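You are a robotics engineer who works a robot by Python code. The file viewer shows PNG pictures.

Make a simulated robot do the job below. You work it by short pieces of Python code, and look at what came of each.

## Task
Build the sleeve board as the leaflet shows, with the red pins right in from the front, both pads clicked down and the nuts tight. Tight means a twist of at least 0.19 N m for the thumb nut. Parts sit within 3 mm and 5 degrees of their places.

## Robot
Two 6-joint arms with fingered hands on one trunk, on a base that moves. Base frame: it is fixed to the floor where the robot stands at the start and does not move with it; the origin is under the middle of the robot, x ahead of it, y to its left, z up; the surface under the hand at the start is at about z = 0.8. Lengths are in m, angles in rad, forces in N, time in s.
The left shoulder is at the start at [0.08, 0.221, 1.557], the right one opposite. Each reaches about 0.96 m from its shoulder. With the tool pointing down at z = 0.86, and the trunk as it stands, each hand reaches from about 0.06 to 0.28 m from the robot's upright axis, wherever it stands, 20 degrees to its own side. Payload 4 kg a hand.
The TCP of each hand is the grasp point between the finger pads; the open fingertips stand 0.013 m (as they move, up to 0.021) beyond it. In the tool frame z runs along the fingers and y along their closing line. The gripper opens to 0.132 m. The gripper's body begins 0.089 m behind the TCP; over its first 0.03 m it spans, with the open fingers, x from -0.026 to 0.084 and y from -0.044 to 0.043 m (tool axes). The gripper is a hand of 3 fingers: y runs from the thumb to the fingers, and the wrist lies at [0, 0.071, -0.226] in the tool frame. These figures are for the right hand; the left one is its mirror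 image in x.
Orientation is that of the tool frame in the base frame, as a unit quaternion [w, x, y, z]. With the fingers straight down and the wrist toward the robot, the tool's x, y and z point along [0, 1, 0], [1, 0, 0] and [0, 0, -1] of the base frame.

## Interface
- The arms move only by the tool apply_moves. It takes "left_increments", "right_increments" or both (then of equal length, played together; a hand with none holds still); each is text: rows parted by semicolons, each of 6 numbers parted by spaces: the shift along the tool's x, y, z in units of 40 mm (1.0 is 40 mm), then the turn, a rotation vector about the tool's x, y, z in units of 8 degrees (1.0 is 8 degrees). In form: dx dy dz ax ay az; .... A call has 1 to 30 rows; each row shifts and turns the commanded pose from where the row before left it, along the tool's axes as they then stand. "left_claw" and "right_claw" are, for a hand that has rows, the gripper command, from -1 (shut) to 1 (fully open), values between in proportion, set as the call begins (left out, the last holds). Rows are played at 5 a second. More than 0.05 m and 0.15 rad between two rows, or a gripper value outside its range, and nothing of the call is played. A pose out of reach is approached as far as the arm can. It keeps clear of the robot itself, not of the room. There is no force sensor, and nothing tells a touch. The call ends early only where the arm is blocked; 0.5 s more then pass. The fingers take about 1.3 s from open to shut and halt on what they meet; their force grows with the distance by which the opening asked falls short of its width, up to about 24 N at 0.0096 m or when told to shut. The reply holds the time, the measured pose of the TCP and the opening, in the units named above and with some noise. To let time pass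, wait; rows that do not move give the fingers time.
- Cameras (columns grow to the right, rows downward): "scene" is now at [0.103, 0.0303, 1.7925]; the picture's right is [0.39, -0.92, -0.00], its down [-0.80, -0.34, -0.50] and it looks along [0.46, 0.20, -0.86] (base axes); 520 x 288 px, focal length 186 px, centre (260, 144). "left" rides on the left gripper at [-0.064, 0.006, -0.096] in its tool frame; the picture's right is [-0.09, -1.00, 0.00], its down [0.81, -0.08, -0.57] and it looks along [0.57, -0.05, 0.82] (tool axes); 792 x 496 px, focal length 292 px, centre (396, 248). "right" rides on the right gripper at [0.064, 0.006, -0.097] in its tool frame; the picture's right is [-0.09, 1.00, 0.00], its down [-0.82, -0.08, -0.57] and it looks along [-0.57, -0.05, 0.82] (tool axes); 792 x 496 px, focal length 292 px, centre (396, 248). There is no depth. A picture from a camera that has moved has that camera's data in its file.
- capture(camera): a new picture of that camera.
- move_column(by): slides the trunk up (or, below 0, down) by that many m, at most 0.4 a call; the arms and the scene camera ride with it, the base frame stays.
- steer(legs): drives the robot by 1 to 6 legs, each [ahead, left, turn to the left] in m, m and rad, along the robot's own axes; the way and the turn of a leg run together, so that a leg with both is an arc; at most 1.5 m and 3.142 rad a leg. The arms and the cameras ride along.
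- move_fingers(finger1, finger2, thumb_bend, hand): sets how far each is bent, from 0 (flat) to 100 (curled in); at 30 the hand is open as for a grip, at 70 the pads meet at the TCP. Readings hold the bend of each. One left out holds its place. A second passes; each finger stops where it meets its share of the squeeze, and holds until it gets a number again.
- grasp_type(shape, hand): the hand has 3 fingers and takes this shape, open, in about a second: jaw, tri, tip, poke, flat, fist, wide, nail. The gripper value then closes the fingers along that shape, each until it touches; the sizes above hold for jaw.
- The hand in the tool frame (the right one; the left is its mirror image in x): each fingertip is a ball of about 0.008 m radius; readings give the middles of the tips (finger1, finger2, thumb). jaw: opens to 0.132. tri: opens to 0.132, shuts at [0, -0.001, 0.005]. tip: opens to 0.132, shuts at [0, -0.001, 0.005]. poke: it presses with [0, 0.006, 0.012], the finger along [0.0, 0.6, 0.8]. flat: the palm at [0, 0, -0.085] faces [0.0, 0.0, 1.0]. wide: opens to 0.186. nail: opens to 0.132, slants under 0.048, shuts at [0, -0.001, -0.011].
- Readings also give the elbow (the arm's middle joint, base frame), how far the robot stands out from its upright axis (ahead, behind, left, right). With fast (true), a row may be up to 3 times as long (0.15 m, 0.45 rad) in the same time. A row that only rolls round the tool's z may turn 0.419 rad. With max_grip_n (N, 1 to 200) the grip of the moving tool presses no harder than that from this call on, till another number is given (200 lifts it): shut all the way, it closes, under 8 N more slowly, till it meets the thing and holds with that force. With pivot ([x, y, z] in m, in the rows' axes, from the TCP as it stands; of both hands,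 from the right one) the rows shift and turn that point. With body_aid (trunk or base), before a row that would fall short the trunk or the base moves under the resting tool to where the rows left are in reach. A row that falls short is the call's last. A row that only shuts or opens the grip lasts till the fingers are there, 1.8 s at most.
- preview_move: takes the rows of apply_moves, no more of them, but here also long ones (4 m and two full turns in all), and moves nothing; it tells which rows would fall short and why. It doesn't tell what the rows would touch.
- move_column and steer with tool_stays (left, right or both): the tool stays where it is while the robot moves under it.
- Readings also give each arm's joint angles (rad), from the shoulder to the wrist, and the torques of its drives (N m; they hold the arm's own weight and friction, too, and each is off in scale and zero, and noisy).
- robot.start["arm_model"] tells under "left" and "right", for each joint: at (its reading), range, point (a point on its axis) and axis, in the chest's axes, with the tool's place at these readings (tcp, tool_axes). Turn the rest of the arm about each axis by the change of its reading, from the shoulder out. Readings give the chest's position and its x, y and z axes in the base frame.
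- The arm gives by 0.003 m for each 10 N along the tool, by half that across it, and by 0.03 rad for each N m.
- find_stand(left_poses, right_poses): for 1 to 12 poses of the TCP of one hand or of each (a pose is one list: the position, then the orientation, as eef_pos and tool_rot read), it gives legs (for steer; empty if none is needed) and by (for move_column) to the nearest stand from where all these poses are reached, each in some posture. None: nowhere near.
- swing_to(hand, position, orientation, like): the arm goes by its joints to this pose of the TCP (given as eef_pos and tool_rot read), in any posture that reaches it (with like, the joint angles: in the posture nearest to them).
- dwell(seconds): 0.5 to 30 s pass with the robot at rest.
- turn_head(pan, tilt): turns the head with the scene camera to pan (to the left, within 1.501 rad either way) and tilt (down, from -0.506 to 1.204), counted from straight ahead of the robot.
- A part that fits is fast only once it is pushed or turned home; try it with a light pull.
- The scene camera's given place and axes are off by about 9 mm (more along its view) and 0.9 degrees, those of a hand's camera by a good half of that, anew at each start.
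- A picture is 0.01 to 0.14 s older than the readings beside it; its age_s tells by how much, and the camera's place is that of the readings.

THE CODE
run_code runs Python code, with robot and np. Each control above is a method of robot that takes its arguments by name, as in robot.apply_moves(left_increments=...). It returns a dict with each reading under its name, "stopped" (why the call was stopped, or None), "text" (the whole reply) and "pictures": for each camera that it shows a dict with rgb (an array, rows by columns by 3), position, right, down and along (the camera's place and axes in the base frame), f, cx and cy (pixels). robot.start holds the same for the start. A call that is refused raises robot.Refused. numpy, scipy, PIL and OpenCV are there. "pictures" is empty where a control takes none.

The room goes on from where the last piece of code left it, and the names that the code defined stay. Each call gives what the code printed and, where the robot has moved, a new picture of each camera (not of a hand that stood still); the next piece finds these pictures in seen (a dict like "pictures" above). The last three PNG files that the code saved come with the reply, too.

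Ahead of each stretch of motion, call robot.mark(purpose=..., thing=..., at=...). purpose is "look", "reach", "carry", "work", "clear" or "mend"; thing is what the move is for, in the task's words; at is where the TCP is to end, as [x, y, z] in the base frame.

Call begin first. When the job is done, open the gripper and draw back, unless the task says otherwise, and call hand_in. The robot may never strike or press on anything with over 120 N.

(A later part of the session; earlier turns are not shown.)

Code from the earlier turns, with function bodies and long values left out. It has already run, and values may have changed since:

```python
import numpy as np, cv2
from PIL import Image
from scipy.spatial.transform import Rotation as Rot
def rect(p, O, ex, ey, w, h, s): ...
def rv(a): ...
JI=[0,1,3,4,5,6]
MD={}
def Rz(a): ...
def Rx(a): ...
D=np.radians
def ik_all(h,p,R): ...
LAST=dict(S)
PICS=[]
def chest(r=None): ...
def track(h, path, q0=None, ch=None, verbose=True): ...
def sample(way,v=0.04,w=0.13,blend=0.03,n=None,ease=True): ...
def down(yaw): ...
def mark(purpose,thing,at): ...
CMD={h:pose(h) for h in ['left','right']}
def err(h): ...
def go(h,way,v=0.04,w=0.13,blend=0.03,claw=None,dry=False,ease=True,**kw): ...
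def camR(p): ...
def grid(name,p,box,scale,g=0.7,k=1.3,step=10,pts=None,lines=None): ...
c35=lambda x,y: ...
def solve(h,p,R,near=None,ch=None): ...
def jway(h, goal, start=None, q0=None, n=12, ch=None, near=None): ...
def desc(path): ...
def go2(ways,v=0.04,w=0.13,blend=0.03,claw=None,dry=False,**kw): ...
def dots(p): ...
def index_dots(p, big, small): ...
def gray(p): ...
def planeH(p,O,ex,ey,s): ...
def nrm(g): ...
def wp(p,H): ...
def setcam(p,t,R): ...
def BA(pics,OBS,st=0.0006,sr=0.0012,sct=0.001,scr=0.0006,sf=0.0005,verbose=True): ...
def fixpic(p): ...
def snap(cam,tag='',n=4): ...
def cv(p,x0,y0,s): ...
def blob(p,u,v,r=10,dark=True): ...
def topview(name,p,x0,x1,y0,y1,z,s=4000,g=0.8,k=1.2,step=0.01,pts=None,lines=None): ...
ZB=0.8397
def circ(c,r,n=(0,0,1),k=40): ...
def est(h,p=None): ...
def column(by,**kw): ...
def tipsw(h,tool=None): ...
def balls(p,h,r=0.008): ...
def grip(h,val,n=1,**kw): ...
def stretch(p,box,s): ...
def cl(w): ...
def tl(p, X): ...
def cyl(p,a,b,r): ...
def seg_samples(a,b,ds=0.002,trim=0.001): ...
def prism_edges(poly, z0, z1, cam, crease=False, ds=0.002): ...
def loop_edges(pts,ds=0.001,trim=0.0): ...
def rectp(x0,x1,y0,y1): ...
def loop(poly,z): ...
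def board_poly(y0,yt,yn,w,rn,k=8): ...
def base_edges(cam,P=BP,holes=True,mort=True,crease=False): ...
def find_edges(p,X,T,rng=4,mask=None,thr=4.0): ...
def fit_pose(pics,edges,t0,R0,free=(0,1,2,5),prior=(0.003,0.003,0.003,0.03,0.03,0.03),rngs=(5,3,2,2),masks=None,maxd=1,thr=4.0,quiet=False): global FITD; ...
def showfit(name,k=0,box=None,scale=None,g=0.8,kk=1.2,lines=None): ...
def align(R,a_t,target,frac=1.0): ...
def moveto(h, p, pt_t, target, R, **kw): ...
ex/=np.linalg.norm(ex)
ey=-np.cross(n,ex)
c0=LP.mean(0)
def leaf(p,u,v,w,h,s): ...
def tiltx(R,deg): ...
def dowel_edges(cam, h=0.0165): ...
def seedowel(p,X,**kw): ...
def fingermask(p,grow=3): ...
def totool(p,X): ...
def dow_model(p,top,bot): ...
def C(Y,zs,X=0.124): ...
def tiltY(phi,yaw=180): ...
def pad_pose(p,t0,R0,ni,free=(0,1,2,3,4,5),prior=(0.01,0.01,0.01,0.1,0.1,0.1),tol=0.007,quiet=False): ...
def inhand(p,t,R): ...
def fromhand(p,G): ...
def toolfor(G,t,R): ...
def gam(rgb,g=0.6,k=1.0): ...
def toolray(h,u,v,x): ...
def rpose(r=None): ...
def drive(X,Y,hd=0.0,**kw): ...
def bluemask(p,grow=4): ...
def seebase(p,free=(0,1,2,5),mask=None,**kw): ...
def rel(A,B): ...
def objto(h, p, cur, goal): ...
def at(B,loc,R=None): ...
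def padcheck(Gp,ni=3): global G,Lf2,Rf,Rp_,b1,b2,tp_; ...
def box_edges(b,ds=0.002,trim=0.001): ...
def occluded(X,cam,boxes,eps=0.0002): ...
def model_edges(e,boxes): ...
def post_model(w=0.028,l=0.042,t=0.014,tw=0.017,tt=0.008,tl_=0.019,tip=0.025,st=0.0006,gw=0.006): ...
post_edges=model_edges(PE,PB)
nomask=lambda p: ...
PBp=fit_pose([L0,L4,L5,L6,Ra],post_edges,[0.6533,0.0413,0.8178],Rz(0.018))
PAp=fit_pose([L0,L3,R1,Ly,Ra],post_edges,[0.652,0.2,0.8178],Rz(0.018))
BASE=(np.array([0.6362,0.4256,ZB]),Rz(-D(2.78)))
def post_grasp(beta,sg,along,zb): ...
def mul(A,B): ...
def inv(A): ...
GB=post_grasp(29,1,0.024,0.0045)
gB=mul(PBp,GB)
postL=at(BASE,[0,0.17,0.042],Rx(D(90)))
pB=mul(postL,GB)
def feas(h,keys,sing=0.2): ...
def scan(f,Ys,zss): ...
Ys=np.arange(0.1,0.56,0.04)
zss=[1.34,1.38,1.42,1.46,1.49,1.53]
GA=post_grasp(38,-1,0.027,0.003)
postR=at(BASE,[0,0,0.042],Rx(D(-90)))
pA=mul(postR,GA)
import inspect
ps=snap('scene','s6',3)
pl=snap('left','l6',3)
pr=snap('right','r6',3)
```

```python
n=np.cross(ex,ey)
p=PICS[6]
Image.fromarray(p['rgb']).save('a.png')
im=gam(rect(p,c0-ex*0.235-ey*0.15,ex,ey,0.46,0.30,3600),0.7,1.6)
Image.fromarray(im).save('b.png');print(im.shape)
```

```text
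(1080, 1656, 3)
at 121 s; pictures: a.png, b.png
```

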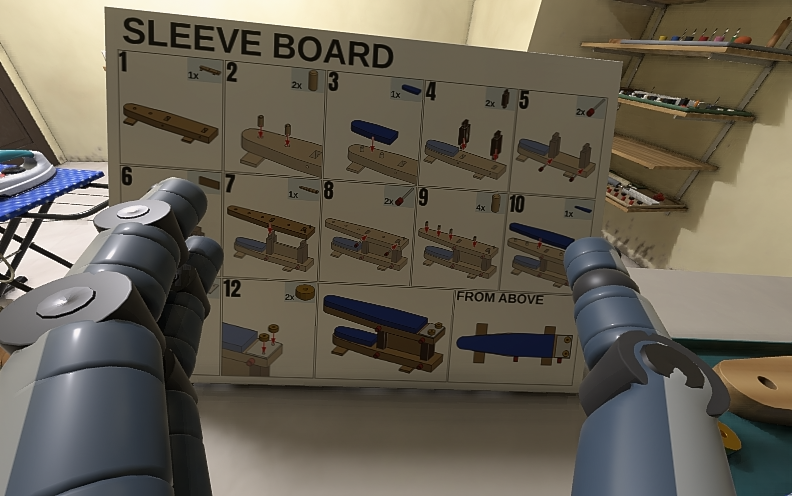

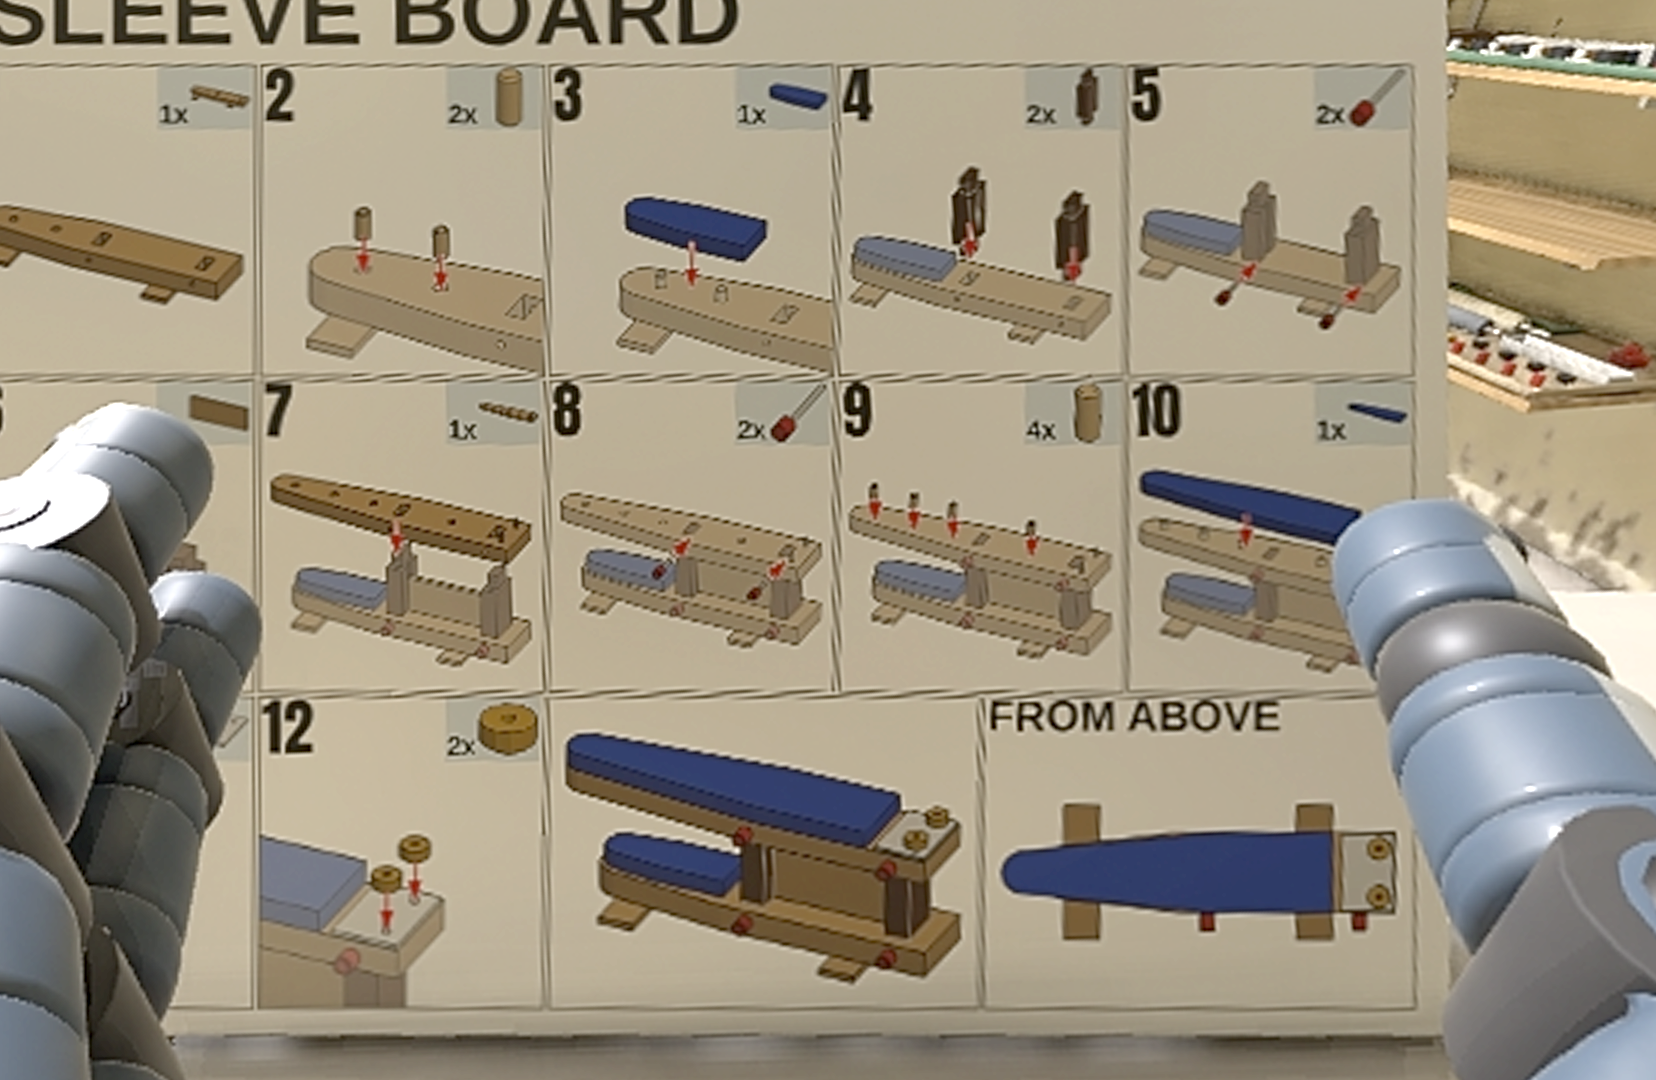

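```python
print(chest())
GL=post_grasp(29,1,0.024,0.0045);GR=post_grasp(38,-1,0.027,0.003)
postL=at(BASE,[0,0.17,0.042],Rx(D(90)));postR=at(BASE,[0,0,0.042],Rx(D(-90)))
pickL=mul(PAp,GL);placeL=mul(postL,GL);pickR=mul(PBp,GR);placeR=mul(postR,GR)
up=lambda P,dz:(P[0]+[0,0,dz],P[1])
for nm,P in [('pickL',pickL),('placeL',placeL),('pickR',pickR),('placeR',placeR)]:
    print(nm,P[0].round(4),'z',P[1][:,2].round(2),'x',P[1][:,0].round(2))
    for Y,zs in [(0.28,1.37),(0.34,1.42),(0.42,1.42)]:
        c=C(Y,zs)
        print('   ',Y,zs,[(q.round(2).tolist(),round(g,2)) for q,g in ik_all('right',P[0]-c,P[1]) if q[3]>0])
```

```text
(array([0.1236, 0.4906, 1.4894]), array([[ 1.    ,  0.0059,  0.0021],
       [-0.0059,  1.    ,  0.0011],
       [-0.0021, -0.0011,  1.    ]]))
pickL [0.6516 0.2263 0.8271] z [ 0.01 -0.48 -0.87] x [ 0.01 -0.87  0.48]
    0.28 1.37 [([-0.63, 0.24, 0.0, 1.47, -0.76, -1.35, -2.68], np.float64(0.32)), ([-0.63, 0.24, 0.0, 1.47, 2.38, 1.35, 0.46], np.float64(0.48))]
    0.34 1.42 [([-0.52, 0.15, 0.0, 1.44, -0.75, -1.19, -2.68], np.float64(0.32)), ([-0.52, 0.15, 0.0, 1.44, 2.39, 1.19, 0.46], np.float64(0.48))]
    0.42 1.42 [([-0.35, 0.06, 0.0, 1.55, -0.68, -1.09, -2.84], np.float64(0.16)), ([-0.35, 0.06, 0.0, 1.55, 2.46, 1.09, 0.3], np.float64(0.4))]
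placeL [0.644  0.5865 0.9081] z [ 0.04  0.87 -0.48] x [-0.02 -0.48 -0.87]
    0.28 1.37 [([-0.74, 0.31, 0.0, 1.35, 0.02, -0.46, -1.94], np.float64(1.06)), ([-0.74, 0.31, 0.0, 1.35, -3.12, 0.46, 1.2], np.float64(-0.25))]
    0.34 1.42 [([-0.65, 0.21, 0.0, 1.34, 0.28, -0.37, -2.22], np.float64(0.79)), ([-0.65, 0.21, 0.0, 1.34, -2.86, 0.37, 0.93], np.float64(0.0))]
    0.42 1.42 [([-0.49, 0.09, 0.0, 1.5, 0.57, -0.47, -2.53], np.float64(0.47)), ([-0.49, 0.09, 0.0, 1.5, -2.58, 0.47, 0.61], np.float64(0.29))]
pickR [0.6534 0.0115 0.8249] z [-0.01  0.62 -0.79] x [ 0.01 -0.79 -0.62]
    0.28 1.37 [([0.45, 0.12, 0.0, 1.56, 0.84, -1.27, 2.84], np.float64(0.16)), ([0.45, 0.12, 0.0, 1.56, -2.3, 1.27, -0.3], np.float64(0.56))]
    0.34 1.42 [([0.57, 0.22, 0.0, 1.29, 0.91, -1.25, 2.62], np.float64(0.38)), ([0.57, 0.22, 0.0, 1.29, -2.23, 1.25, -0.52], np.float64(0.63))]
    0.42 1.42 [([0.7, 0.37, 0.0, 1.07, 0.94, -1.31, 2.48], np.float64(0.52)), ([0.7, 0.37, 0.0, 1.07, -2.21, 1.31, -0.66], np.float64(0.66))]
placeR [0.6365 0.4325 0.9118] z [-0.04 -0.79 -0.62] x [-0.03 -0.61  0.79]
    0.28 1.37 []
    0.34 1.42 []
    0.42 1.42 [([-0.84, 0.53, 0.0, 0.96, -1.08, -1.59, -2.57], np.float64(0.42)), ([-0.84, 0.53, 0.0, 0.96, 2.06, 1.59, 0.57], np.float64(0.42))]
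at 121 s; pictures: none, as the robot has not moved
```

```python
pickL=mul(PBp,GL);pickR=mul(PAp,GR)
Ys=np.arange(0.06,0.34,0.04)
print('pick B (with lift)');scan(lambda Y,zs:feas('right',[(*up(pickL,0.08),C(Y,zs)),(*pickL,C(Y,zs))]),Ys,[1.30,1.34,1.38,1.42,1.46])
def brs(P,Y,zs,X=0.124):
    s=[(q,g) for q,g in ik_all('right',P[0]-C(Y,zs,X),P[1]) if q[3]>0 and q[5]<0]
    return s[0][0].round(2) if s else None
for zs in (1.30,1.34,1.38,1.42):
    for Y in (0.10,0.14,0.18,0.22,0.26,0.30,0.40,0.44):
        print(zs,Y,'pickL',brs(pickL,Y,zs),'placeL',brs(placeL,Y,zs),'pickR',brs(pickR,Y,zs),'placeR',brs(placeR,Y,zs))
```

```text
pick B (with lift)
        0.06   0.10   0.14   0.18   0.22   0.26   0.30   0.34
 1.30  0.34p  0.35p  0.37p  0.39p  0.37p  0.32p  0.26p  0.19p
 1.34  0.41p  0.43p  0.45p  0.41p  0.37p  0.32p  0.26p  0.20p
 1.38  0.49p  0.48p  0.45p  0.42p  0.38p  0.33p  0.28p  0.22p
 1.42  0.51p  0.49p  0.46p  0.43p  0.39p  0.35p  0.30p  0.24p
 1.46  0.52p  0.50p  0.48p  0.45p  0.41p  0.37p  0.32p  0.26p
1.3 0.1 pickL [-0.66  0.3   0.    1.59 -0.76 -1.5  -2.78] placeL [-0.95  0.77  0.    0.79 -0.48 -0.42 -1.4 ] pickR [-0.38  0.1   0.    1.79  0.26 -1.   -2.57] placeR None
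1.3 0.14 pickL [-0.6   0.24  0.    1.67 -0.73 -1.48 -2.85] placeL [-0.92  0.64  0.    1.03 -0.32 -0.5  -1.57] pickR [-0.28  0.07  0.    1.83  0.34 -1.03 -2.66] placeR None
1.3 0.18 pickL [-0.52  0.18  0.    1.75 -0.7  -1.44 -2.91] placeL [-0.87  0.53  0.    1.21 -0.21 -0.56 -1.69] pickR [-0.18  0.04  0.    1.86  0.42 -1.07 -2.76] placeR None
1.3 0.22 pickL [-0.44  0.13  0.    1.81 -0.66 -1.41 -2.98] placeL [-0.83  0.44  0.    1.35 -0.12 -0.61 -1.79] pickR [-0.08  0.03  0.    1.87  0.5  -1.11 -2.86] placeR None
1.3 0.26 pickL [-0.35  0.09  0.    1.86 -0.61 -1.37 -3.05] placeL [-0.77  0.36  0.    1.48 -0.03 -0.64 -1.89] pickR [ 0.02  0.03  0.    1.88  0.57 -1.16 -2.95] placeR None
1.3 0.3 pickL [-0.25  0.06  0.    1.9  -0.56 -1.32 -3.13] placeL [-0.71  0.29  0.    1.58  0.06 -0.68 -1.98] pickR [ 0.12  0.03  0.    1.87  0.63 -1.22 -3.04] placeR [-0.96  0.87  0.    0.7  -1.07 -1.73 -2.58]
1.3 0.4 pickL [ 0.    0.03  0.    1.93 -0.39 -1.22  2.92] placeL [-0.53  0.14  0.    1.79  0.3  -0.76 -2.22] pickR [ 0.37  0.1   0.    1.79  0.77 -1.36  3.05] placeR [-0.86  0.57  0.    1.25 -1.11 -1.76 -2.85]
1.3 0.44 pickL [ 0.11  0.04  0.    1.93 -0.32 -1.18  2.83] placeL [-0.45  0.09  0.    1.85  0.4  -0.8  -2.32] pickR [ 0.46  0.14  0.    1.74  0.81 -1.41  2.99] placeR [-0.81  0.48  0.    1.39 -1.11 -1.74 -2.92]
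1.34 0.1 pickL [-0.66  0.28  0.    1.49 -0.76 -1.42 -2.7 ] placeL [-0.95  0.82  0.    0.58 -0.72 -0.28 -1.14] pickR [-0.38  0.09  0.    1.69  0.28 -0.89 -2.6 ] placeR None
1.34 0.14 pickL [-0.6   0.22  0.    1.58 -0.74 -1.39 -2.77] placeL [-0.92  0.65  0.    0.89 -0.41 -0.38 -1.47] pickR [-0.28  0.05  0.    1.73  0.36 -0.92 -2.71] placeR None
1.34 0.18 pickL [-0.52  0.16  0.    1.66 -0.71 -1.36 -2.84] placeL [-0.87  0.53  0.    1.09 -0.26 -0.44 -1.64] pickR [-0.18  0.03  0.    1.76  0.45 -0.96 -2.82] placeR None
1.34 0.22 pickL [-0.44  0.11  0.    1.72 -0.67 -1.32 -2.91] placeL [-0.83  0.43  0.    1.25 -0.14 -0.49 -1.77] pickR [-0.08  0.01  0.    1.77  0.53 -1.01 -2.92] placeR None
1.34 0.26 pickL [-0.35  0.07  0.    1.77 -0.63 -1.27 -2.99] placeL [-0.77  0.35  0.    1.38 -0.03 -0.53 -1.88] pickR [ 0.02  0.01  0.    1.78  0.6  -1.07 -3.02] placeR None
1.34 0.3 pickL [-0.25  0.04  0.    1.8  -0.57 -1.23 -3.07] placeL [-0.71  0.27  0.    1.49  0.07 -0.57 -1.99] pickR [ 0.12  0.02  0.    1.77  0.66 -1.12 -3.11] placeR [-0.96  0.93  0.    0.46 -1.05 -1.65 -2.43]
1.34 0.4 pickL [ 0.    0.01  0.    1.84 -0.41 -1.11  2.97] placeL [-0.53  0.12  0.    1.69  0.34 -0.66 -2.27] pickR [ 0.37  0.08  0.    1.69  0.79 -1.27  2.97] placeR [-0.86  0.56  0.    1.15 -1.09 -1.71 -2.75]
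1.34 0.44 pickL [ 0.11  0.01  0.    1.83 -0.33 -1.07  2.87] placeL [-0.45  0.07  0.    1.75  0.45 -0.7  -2.39] pickR [ 0.46  0.12  0.    1.64  0.82 -1.33  2.9 ] placeR [-0.81  0.46  0.    1.3  -1.09 -1.69 -2.82]
1.38 0.1 pickL [-0.66  0.28  0.    1.38 -0.78 -1.34 -2.62] placeL None pickR [-0.38  0.08  0.    1.58  0.31 -0.77 -2.65] placeR None
1.38 0.14 pickL [-0.6   0.21  0.    1.48 -0.76 -1.31 -2.69] placeL [-0.92  0.69  0.    0.7  -0.65 -0.25 -1.22] pickR [-0.28  0.05  0.    1.62  0.4  -0.81 -2.77] placeR None
1.38 0.18 pickL [-0.52  0.15  0.    1.55 -0.73 -1.27 -2.76] placeL [-0.87  0.55  0.    0.94 -0.35 -0.32 -1.53] pickR [-0.18  0.02  0.    1.65  0.49 -0.86 -2.88] placeR None
1.38 0.22 pickL [-0.44  0.1   0.    1.61 -0.69 -1.23 -2.83] placeL [-0.83  0.44  0.    1.12 -0.18 -0.37 -1.72] pickR [-0.08  0.01  0.    1.66  0.57 -0.91 -3.  ] placeR None
1.38 0.26 pickL [-0.35  0.06  0.    1.66 -0.65 -1.18 -2.91] placeL [-0.77  0.35  0.    1.26 -0.04 -0.42 -1.87] pickR [ 0.02  0.    0.    1.67  0.64 -0.97 -3.1 ] placeR None
1.38 0.3 pickL [-0.25  0.03  0.    1.7  -0.6  -1.13 -3.  ] placeL [-0.71  0.27  0.    1.37  0.09 -0.45 -2.01] pickR [ 0.12  0.01  0.    1.66  0.7  -1.03  3.09] placeR None
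1.38 0.4 pickL [ 0.   -0.    0.    1.74 -0.44 -1.01  3.03] placeL [-0.53  0.11  0.    1.59  0.4  -0.55 -2.35] pickR [ 0.37  0.08  0.    1.58  0.82 -1.19  2.88] placeR [-0.86  0.56  0.    1.02 -1.08 -1.65 -2.64]
1.38 0.44 pickL [ 0.11  0.    0.    1.73 -0.36 -0.97  2.91] placeL [-0.45  0.06  0.    1.65  0.53 -0.6  -2.48] pickR [ 0.46  0.12  0.    1.53  0.85 -1.25  2.81] placeR [-0.81  0.46  0.    1.19 -1.08 -1.64 -2.72]
1.42 0.1 pickL [-0.66  0.29  0.    1.25 -0.8  -1.26 -2.53] placeL None pickR [-0.38  0.09  0.    1.45  0.35 -0.66 -2.71] placeR None
1.42 0.14 pickL [-0.6   0.22  0.    1.35 -0.78 -1.23 -2.6 ] placeL None pickR [-0.28  0.05  0.    1.49  0.45 -0.71 -2.84] placeR None
1.42 0.18 pickL [-0.52  0.16  0.    1.43 -0.76 -1.19 -2.68] placeL [-0.87  0.6   0.    0.74 -0.64 -0.19 -1.24] pickR [-0.18  0.03  0.    1.52  0.54 -0.76 -2.96] placeR None
1.42 0.22 pickL [-0.44  0.1   0.    1.5  -0.72 -1.14 -2.75] placeL [-0.83  0.47  0.    0.96 -0.28 -0.24 -1.62] pickR [-0.08  0.01  0.    1.54  0.63 -0.81 -3.08] placeR None
1.42 0.26 pickL [-0.35  0.06  0.    1.55 -0.69 -1.09 -2.83] placeL [-0.77  0.37  0.    1.11 -0.06 -0.29 -1.85] pickR [ 0.02  0.01  0.    1.54  0.7  -0.88  3.09] placeR None
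1.42 0.3 pickL [-0.25  0.03  0.    1.58 -0.64 -1.03 -2.92] placeL [-0.71  0.28  0.    1.24  0.12 -0.33 -2.04] pickR [ 0.12  0.02  0.    1.53  0.75 -0.95  2.99] placeR None
1.42 0.4 pickL [ 0.   -0.    0.    1.62 -0.47 -0.9   3.09] placeL [-0.53  0.11  0.    1.47  0.5  -0.44 -2.45] pickR [ 0.37  0.09  0.    1.45  0.86 -1.11  2.79] placeR [-0.86  0.59  0.    0.86 -1.07 -1.59 -2.52]
1.42 0.44 pickL [ 0.11  0.    0.    1.61 -0.39 -0.86  2.97] placeL [-0.45  0.06  0.    1.53  0.63 -0.5  -2.6 ] pickR [ 0.46  0.13  0.    1.4   0.88 -1.17  2.72] placeR [-0.81  0.47  0.    1.05 -1.08 -1.58 -2.61]
at 121 s; pictures: none, as the robot has not moved
```

```python
back=lambda P,d:(P[0]-P[1][:,2]*d,P[1])
c1=C(0.489,1.489);c2=C(0.489,1.34);c3=C(0.17,1.34);c4=C(0.39,1.34)
print('col R',feas('right',[(*CMD['right'],c1),(*CMD['right'],c2)]))
for h in ('left','right'):
    for c in (c1,c2): print(h,[(q.round(2).tolist(),round(g,2)) for q,g in ik_all(h,CMD[h][0]-c,CMD[h][1]) if q[3]>0 and q[5]<0])
I3=np.eye(3)
s0=(CMD['right'][0]+[0,-0.319,0],CMD['right'][1])
q0=[q for q,g in ik_all('right',s0[0]-c3,s0[1]) if q[3]>0 and q[5]<0][0]
def trk(h,way,c,q0,show=False):
    o=track(h,sample(way),q0,(c,I3));Q=np.array([x[0] for x in o if x is not None])
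    print('   min',Q.min(0).round(2),'max',Q.max(0).round(2));return Q[-1]
q=trk('right',[s0,back(pickL,0.06),pickL],c3,q0)
q=trk('right',[pickL,up(pickL,0.035),(np.array([0.648,0.30,0.97]),tiltY(20)),up(placeL,0.06),placeL],c3,q)
q=trk('right',[placeL,back(placeL,0.05),(np.array([0.648,0.40,0.95]),tiltY(55)),back(pickR,0.05),pickR],c3,q)
q=trk('right',[pickR,up(pickR,0.035),(pickR[0]+[0,0.03,0.12],tiltY(-20))],c3,q)
q=trk('right',[(pickR[0]+[0,0.25,0.12],tiltY(-20)),up(placeR,0.05),placeR],c4,q)
l0=(CMD['left'][0]+[0,-0.319,0],CMD['left'][1])
ql=[q for q,g in ik_all('left',l0[0]-c3,l0[1]) if q[3]>0 and q[5]<0][0]
trk('left',[l0,(np.array([0.62,0.72,0.92]),down(165))],c3,ql)
```

```text
col R (0.43, array([-0.7 ,  0.33,  0.  ,  1.37, -0.49, -1.22, -2.29]), array([-0.7 ,  0.42,  0.  ,  1.68, -0.46, -1.58, -2.47]), 0.18)
left [([0.48, 0.08, 0.0, 1.83, 0.51, -1.41, 2.35], np.float64(0.6))]
left [([0.48, 0.25, 0.0, 2.08, 0.51, -1.79, 2.56], np.float64(0.22))]
right [([-0.7, 0.33, 0.0, 1.37, -0.49, -1.22, -2.29], np.float64(0.71))]
right [([-0.7, 0.42, 0.0, 1.68, -0.46, -1.58, -2.47], np.float64(0.43))]
right n 8 unreach 0 min margin 0.15 max jump 0.09 end [-0.54  0.17  0.    1.64 -0.72 -1.37 -2.82]
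   min [-0.69  0.17  0.    1.64 -0.72 -1.58 -2.85] max [-0.54  0.41  0.    1.71 -0.48 -1.37 -2.51]
right n 18 unreach 0 min margin 0.14 max jump 0.17 end [-0.88  0.56  0.    1.04 -0.29 -0.43 -1.6 ]
   min [-0.88  0.18  0.    1.04 -0.71 -1.54 -2.87] max [-0.54  0.56  0.    1.85 -0.12 -0.43 -1.6 ]
right n 15 unreach 0 min margin 0.20 max jump 0.14 end [-0.21  0.03  0.    1.75  0.43 -0.95 -2.79]
   min [-0.87  0.03  0.    1.13 -0.24 -1.07 -2.8 ] max [-0.16  0.52  0.    1.86  0.45 -0.47 -1.66]
right n 10 unreach 0 min margin 0.22 max jump 0.16 end [-0.71  0.43  0.    1.68 -0.67 -1.66 -2.78]
   min [-0.71  0.04  0.    1.68 -0.67 -1.66 -2.78] max [-0.21  0.43  0.    1.9   0.41 -0.99 -2.64]
right n 7 unreach 0 min margin 0.16 max jump 0.12 end [-0.87  0.58  0.    1.1  -1.09 -1.71 -2.73]
   min [-0.87  0.44  0.    1.1  -1.1  -1.76 -2.84] max [-0.73  0.58  0.    1.64 -0.71 -1.67 -2.73]
left n 6 unreach 0 min margin 0.23 max jump 0.09 end [ 0.78  0.39  0.    1.69  0.59 -1.66  2.29]
   min [ 0.51  0.25  0.    1.69  0.52 -1.78  2.29] max [ 0.78  0.39  0.    2.06  0.59 -1.66  2.53]
at 121 s; pictures: none, as the robot has not moved
```

```python
mark('reach','first post',pickL[0])
r=column(-0.15,tool_stays='both');print(r['stopped'],chest()[0],r['clock']);err('left');err('right')
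if not r['stopped']:
    r=drive(0.117,0.17,0.0);print(chest()[0],r['clock'])
```

```text
None [0.1232 0.4915 1.3399] 124.2
left at [0.6238 0.8718 0.9709] meas-cmd mm [1.4 0.8 0.9] deg [-0.2  -0.1  -0.33] w 0.1194 q [0.489, 0.246, 0.0, 2.103, 0.517, -1.801, 2.564]
right at [0.6496 0.5854 0.9293] meas-cmd mm [-2.8  1.  -0.2] deg [0.18 0.39 0.22] w 0.0696 q [-0.702, 0.417, 0.0, 1.702, -0.454, -1.592, -2.48]
robot [0.1223 0.1687] -0.57 None
left at [0.6221 0.5462 0.972 ] meas-cmd mm [-7.9 -1.   2. ] deg [ 0.2   0.1  -0.06] w 0.1194 q [0.49, 0.244, 0.0, 2.103, 0.517, -1.801, 2.562]
right at [0.6508 0.2599 0.928 ] meas-cmd mm [-7.5 -0.6 -1.5] deg [0.44 0.43 0.4 ] w 0.0696 q [-0.7, 0.417, 0.0, 1.698, -0.452, -1.59, -2.48]
[0.1218 0.1653 1.3406] 126.1
at 126 s; pictures: scene, right, left
```

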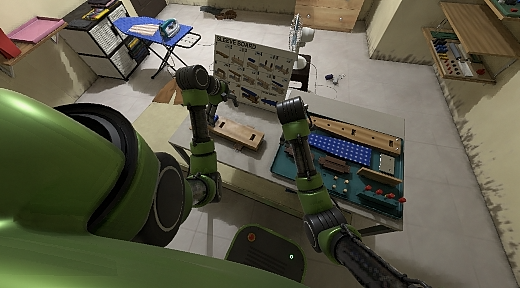

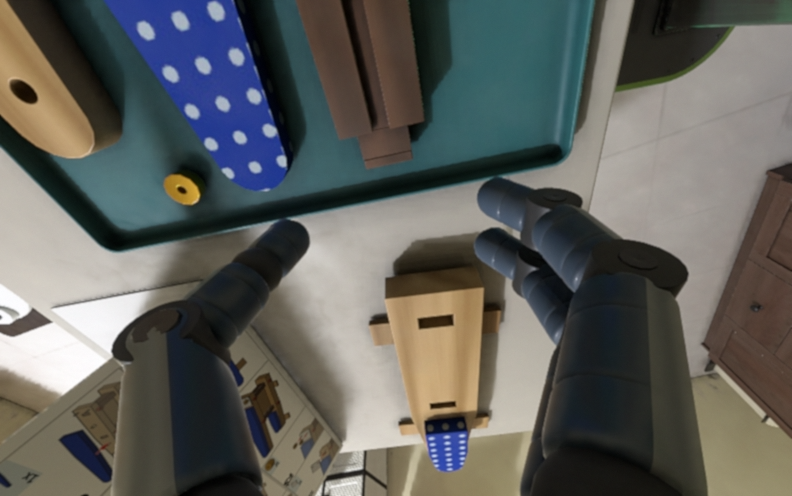

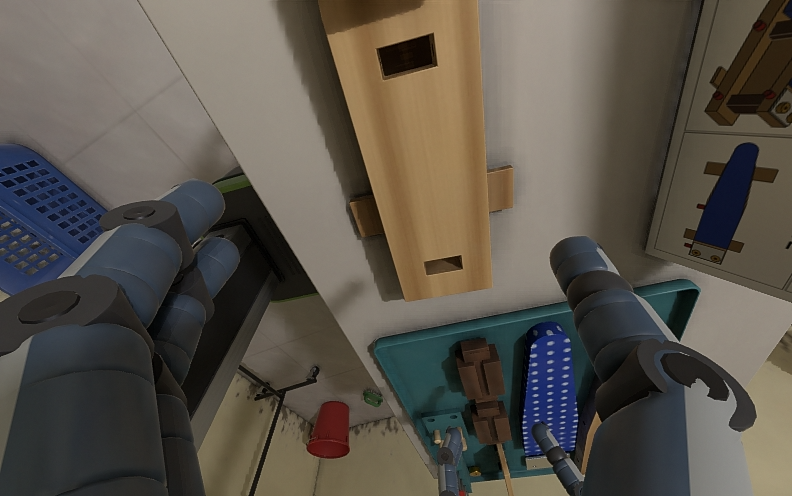

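```python
pl=snap('left','over mortises',6);pr=snap('right','over A',6)
def sync(h,p): CMD[h]=(p['tool'][0].copy(),p['tool'][1].copy())
sync('left',pl);sync('right',pr)
b=seebase(pl,holes=False);rel(b,BASE);showfit('a.png')
a=fit_pose([pr],post_edges,*PAp,free=(0,1,5));showfit('b.png');print(a[0])
```

```text
fit d mm [-0.52  1.05 -1.08] deg [ 0.    0.   -0.04] n 544 inl 500 med 0.11 sd [0.1  0.07 0.15 0.82]
rel mm [-0.6  1.  -1.1] deg [ 0.    0.   -0.04]
fit d mm [ 0.91 -0.01  0.  ] deg [0.   0.   0.16] n 174 inl 126 med 0.41 sd [0.1  0.17 3.22]
[0.6529 0.1999 0.8182]
at 126 s; pictures: a.png, b.png
```

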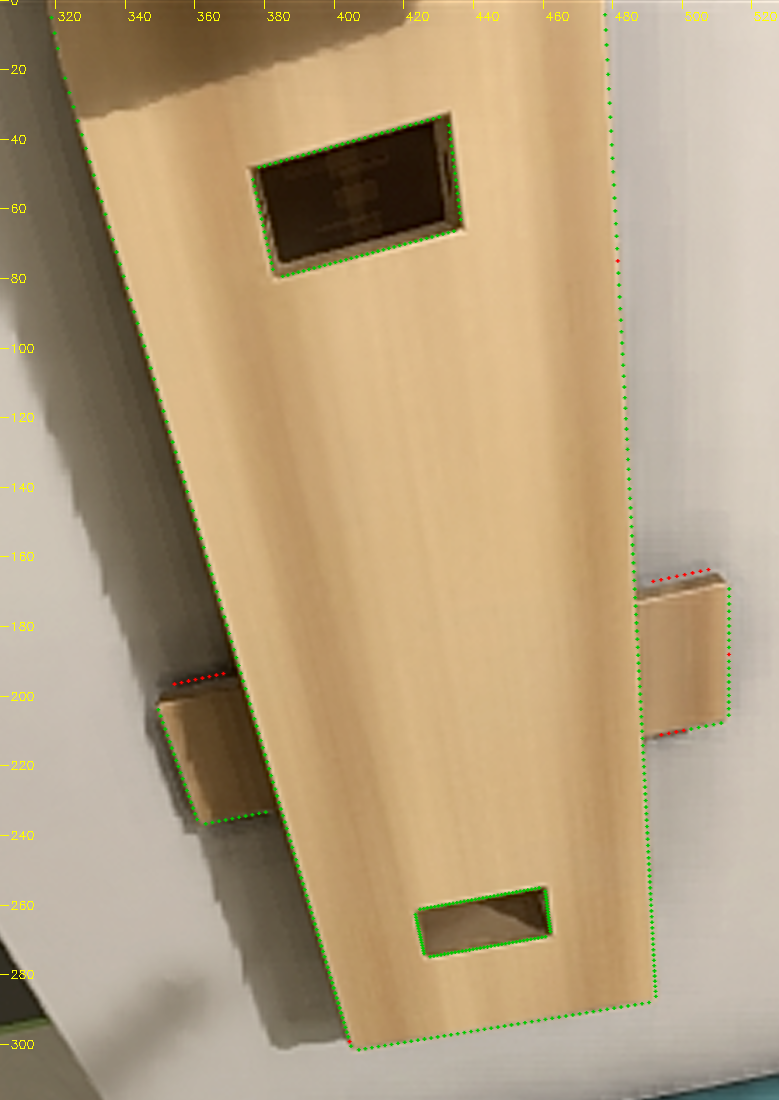

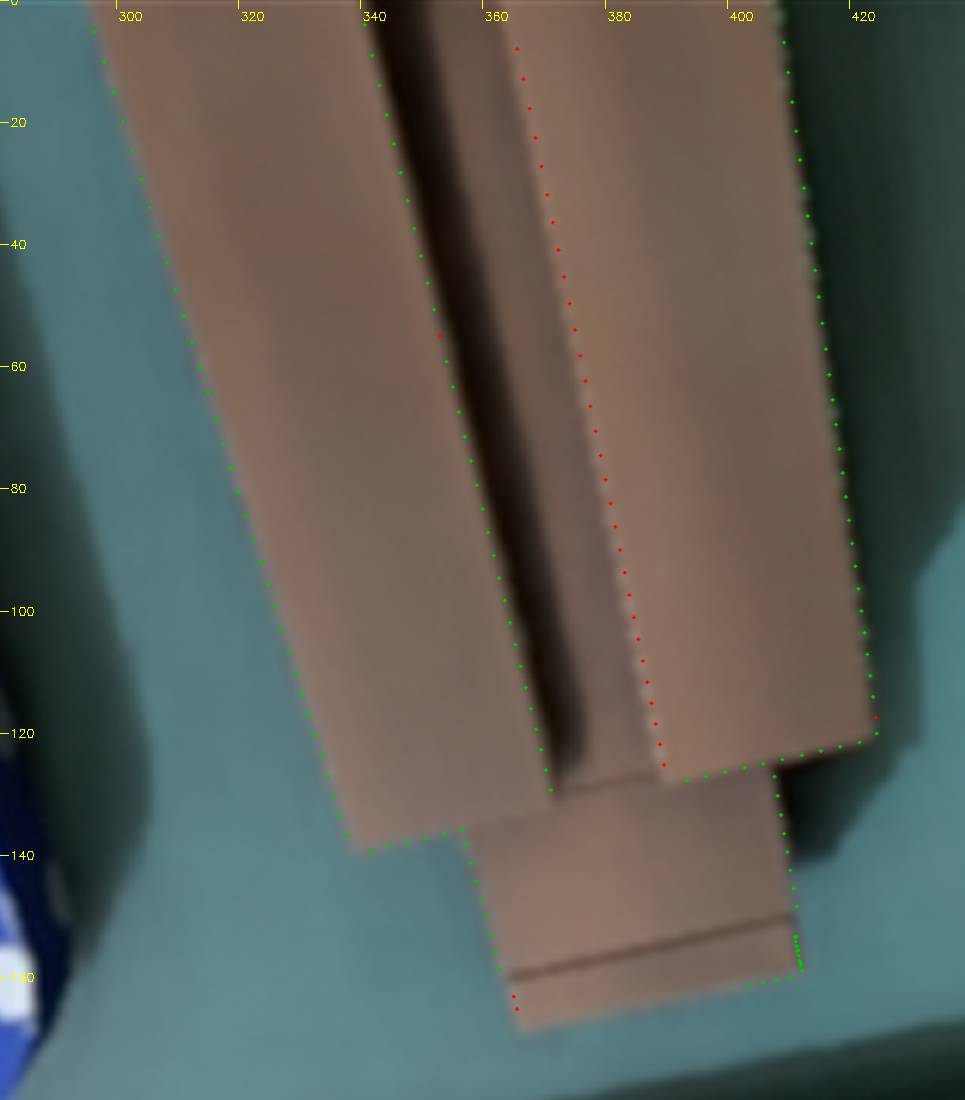

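```python
PAp=(np.array([0.6526,0.1999,0.818]),a[1])
mark('reach','first post',pickL[0])
r=go('right',[back(pickL,0.085),back(pickL,0.035)],claw=cl(0.064),max_grip_n=24)
pr=snap('right','pre post B',6)
b=fit_pose([pr],post_edges,*PBp,free=(0,1,2,5),prior=(0.003,0.003,0.0006,1,1,0.02));showfit('a.png',lines=balls(pr,'right'));print(b[0],LAST['right_fingertips'])
```

```text
right n 7 unreach 0 min margin 0.14 max jump 0.10 end [-0.58  0.23  0.    1.66 -0.73 -1.44 -2.84]
right at [0.6513 0.0881 0.8581] meas-cmd mm [-1.   3.1  0.6] deg [-0.17  0.25 -0.27] w 0.0636 q [-0.586, 0.218, 0.0, 1.682, -0.724, -1.464, -2.852]
fit d mm [ 0.06 -0.15 -0.25] deg [0.   0.   0.17] n 225 inl 132 med 0.54 sd [0.07 0.12 0.25 2.39]
[0.653  0.0415 0.8178] [[0.0118, 0.0399, 0.0052], [-0.0121, 0.0394, 0.0048], [0.0008, -0.0407, 0.0045]]
at 128 s; pictures: scene, right, left, a.png
```

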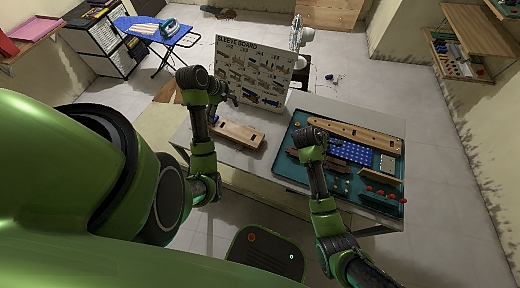

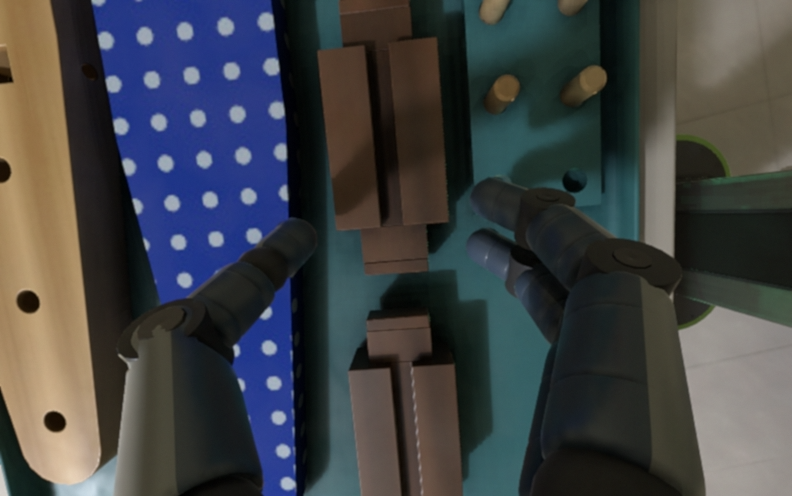

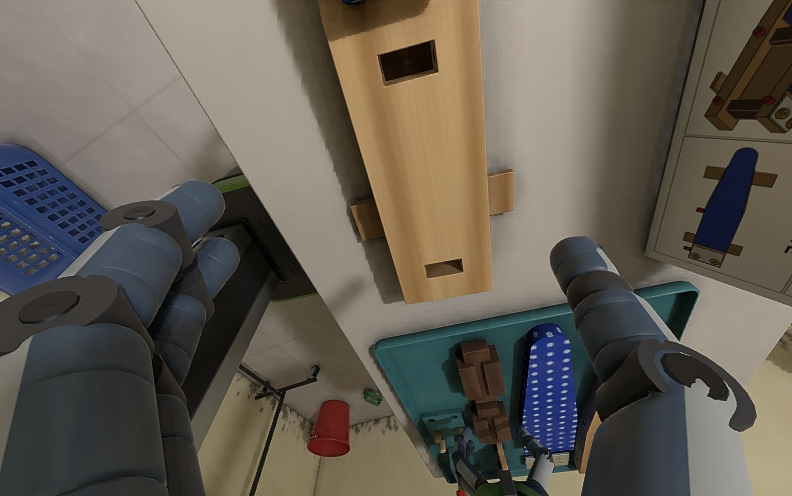

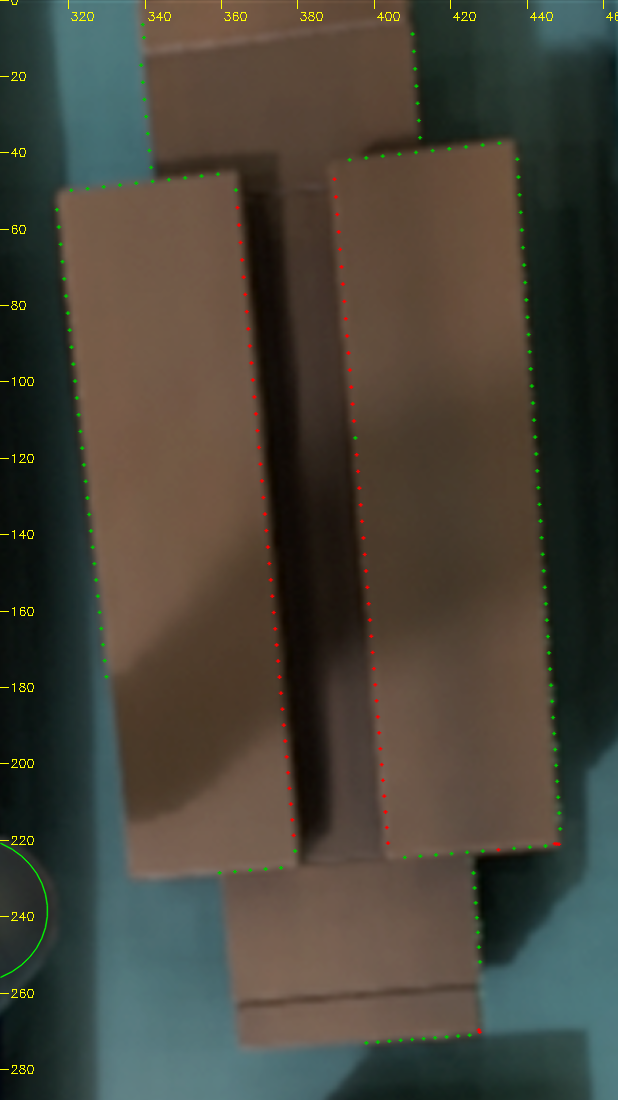

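```python
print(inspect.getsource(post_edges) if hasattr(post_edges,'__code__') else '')
PB=[((-0.028, -0.042, -0.014), (0.028, 0.042, 0.008)), ((-0.028, -0.042, 0.007), (-0.0055, 0.042, 0.014)), ((0.0055, -0.042, 0.007), (0.028, 0.042, 0.014)), ((-0.017, -0.061, -0.008), (0.017, 0.061, 0.008)), ((-0.0164, -0.067, -0.0074), (0.0164, 0.067, 0.0074))]
Eo=[c.cell_contents for c in post_edges.__closure__]
print([type(x) for x in Eo],[len(x) for x in Eo])
topview('a.png',pr,0.53,0.76,-0.04,0.13,0.812,s=5000,g=0.6)
```

```text
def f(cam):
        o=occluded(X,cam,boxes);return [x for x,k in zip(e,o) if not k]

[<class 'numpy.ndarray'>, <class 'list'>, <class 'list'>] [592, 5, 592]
at 128 s; pictures: a.png
```

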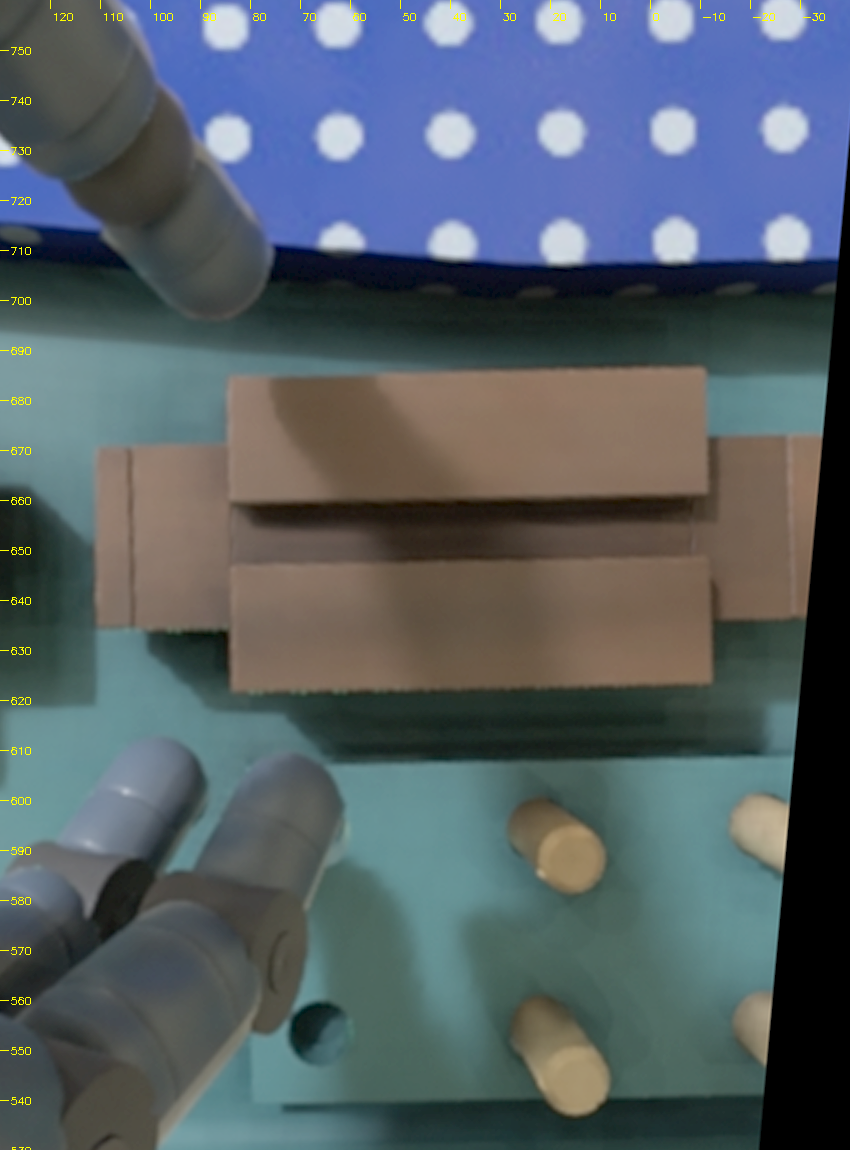

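```python
e_=[]
for (x,t) in Eo[2]:
    x=np.array(x,float)
    if abs(abs(x[0])-0.006)<1e-6 and x[2]>0.0069 and abs(x[1])<0.0421: x[0]=np.sign(x[0])*0.0055
    e_.append((x,t))
post_edges=model_edges(e_,PB)
PBp=(np.array([0.653,0.0415,0.818]),b[1]);pickL=mul(PBp,GL)
tgt=moveto('right',pr,[0,0,0],pickL[0]+[0.0007,0,0],pickL[1])
r=go('right',[tgt],v=0.02)
pr=snap('right','at post B',6)
b=fit_pose([pr],post_edges,*PBp,free=(0,1,2,5),prior=(0.003,0.003,0.0006,1,1,0.02));showfit('a.png',lines=balls(pr,'right'))
print(((tipsw('right',pr['tool'])-b[0])@b[1]*1e3).round(1))
```

```text
right n 2 unreach 0 min margin 0.16 max jump 0.07 end [-0.54  0.18  0.    1.64 -0.71 -1.35 -2.83]
right at [0.6527 0.069  0.8276] meas-cmd mm [-1.3  3.8  1.3] deg [-0.17 -0.01 -0.03] w 0.0634 q [-0.548, 0.171, 0.0, 1.649, -0.716, -1.368, -2.827]
fit d mm [-0.06 -0.02  1.13] deg [0.   0.   0.06] n 217 inl 196 med 0.29 sd [0.04 0.1  0.2  1.53]
[[-39.8  14.    9.7]
 [-39.3  35.1  -1.6]
 [ 40.8  24.2   5.1]]
at 129 s; pictures: scene, right, a.png
```

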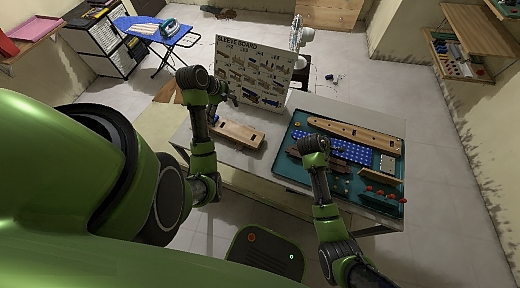

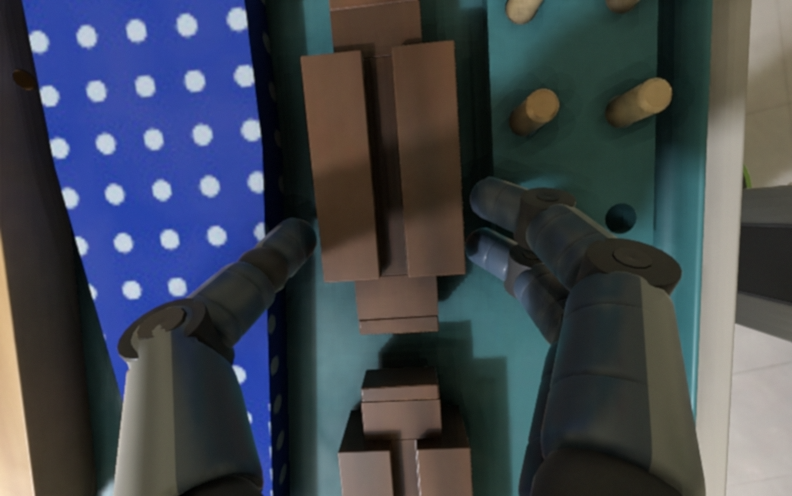

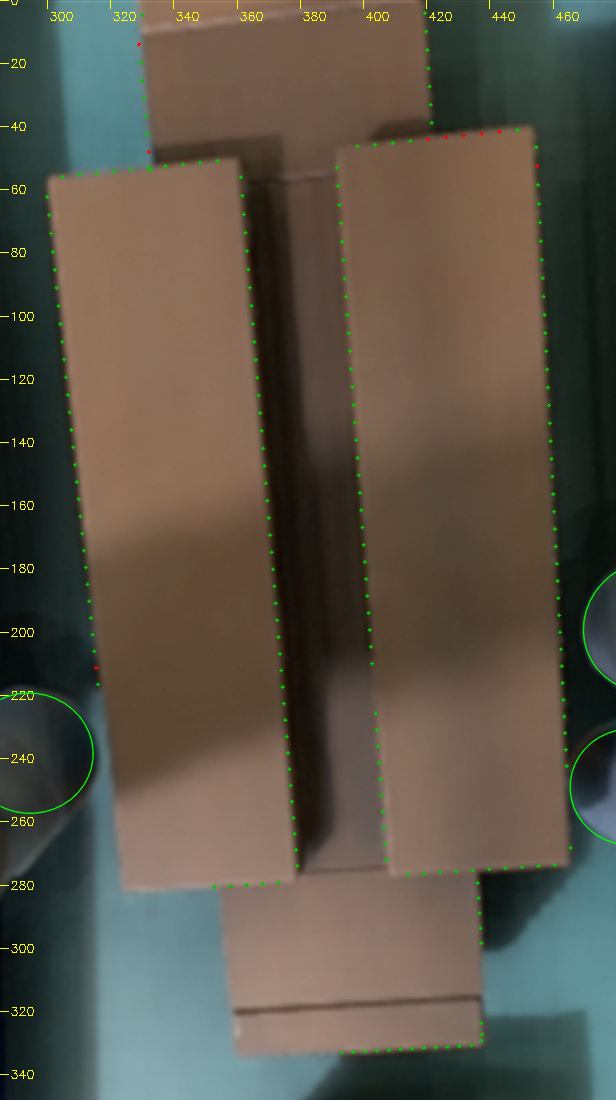

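```python
r=grip('right',-1,max_grip_n=24)
mark('carry','first post',placeL[0])
c=CMD['right']
r=go('right',[up(c,0.012),(c[0]+[0,0.008,0.04],c[1])],v=0.02,blend=0.01)
pr=snap('right','post B lifted',6)
Gin=inv(GL)
b=fit_pose([pr],post_edges,*fromhand(pr,Gin),free=(0,1,2,3,4,5),prior=(0.003,0.003,0.003,0.05,0.05,0.05),rngs=(8,5,3,2,2));showfit('a.png',lines=balls(pr,'right'))
print(((tipsw('right',pr['tool'])-b[0])@b[1]*1e3).round(1))
GinL=inhand(pr,*b);rel(GinL,Gin)
```

```text
right w 0.0509 [[0.012, 0.0336, 0.0047], [-0.0121, 0.0335, 0.0044], [0.0, -0.0327, 0.0027]] [54.0, 54.0, 54.0] t 130.3
right n 4 unreach 0 min margin 0.11 max jump 0.03 end [-0.55  0.21  0.    1.71 -0.7  -1.44 -2.89]
right at [0.6527 0.0769 0.8666] meas-cmd mm [-1.4  3.7  0.3] deg [-0.19 -0.03 -0.09] w 0.0511 q [-0.564, 0.202, 0.0, 1.728, -0.71, -1.459, -2.889]
fit d mm [-0.44 -0.26 -0.15] deg [ 0.73 -0.26  0.49] n 217 inl 187 med 0.21 sd [0.09 0.15 0.19 8.46 7.89 1.37]
[[-33.   14.3  10.7]
 [-32.8  35.4  -1. ]
 [ 33.4  25.2   6.2]]
rel mm [-0.4 -0.2 -0.2] deg [ 0.72 -0.28  0.48]
at 132 s; pictures: scene, right, a.png
```

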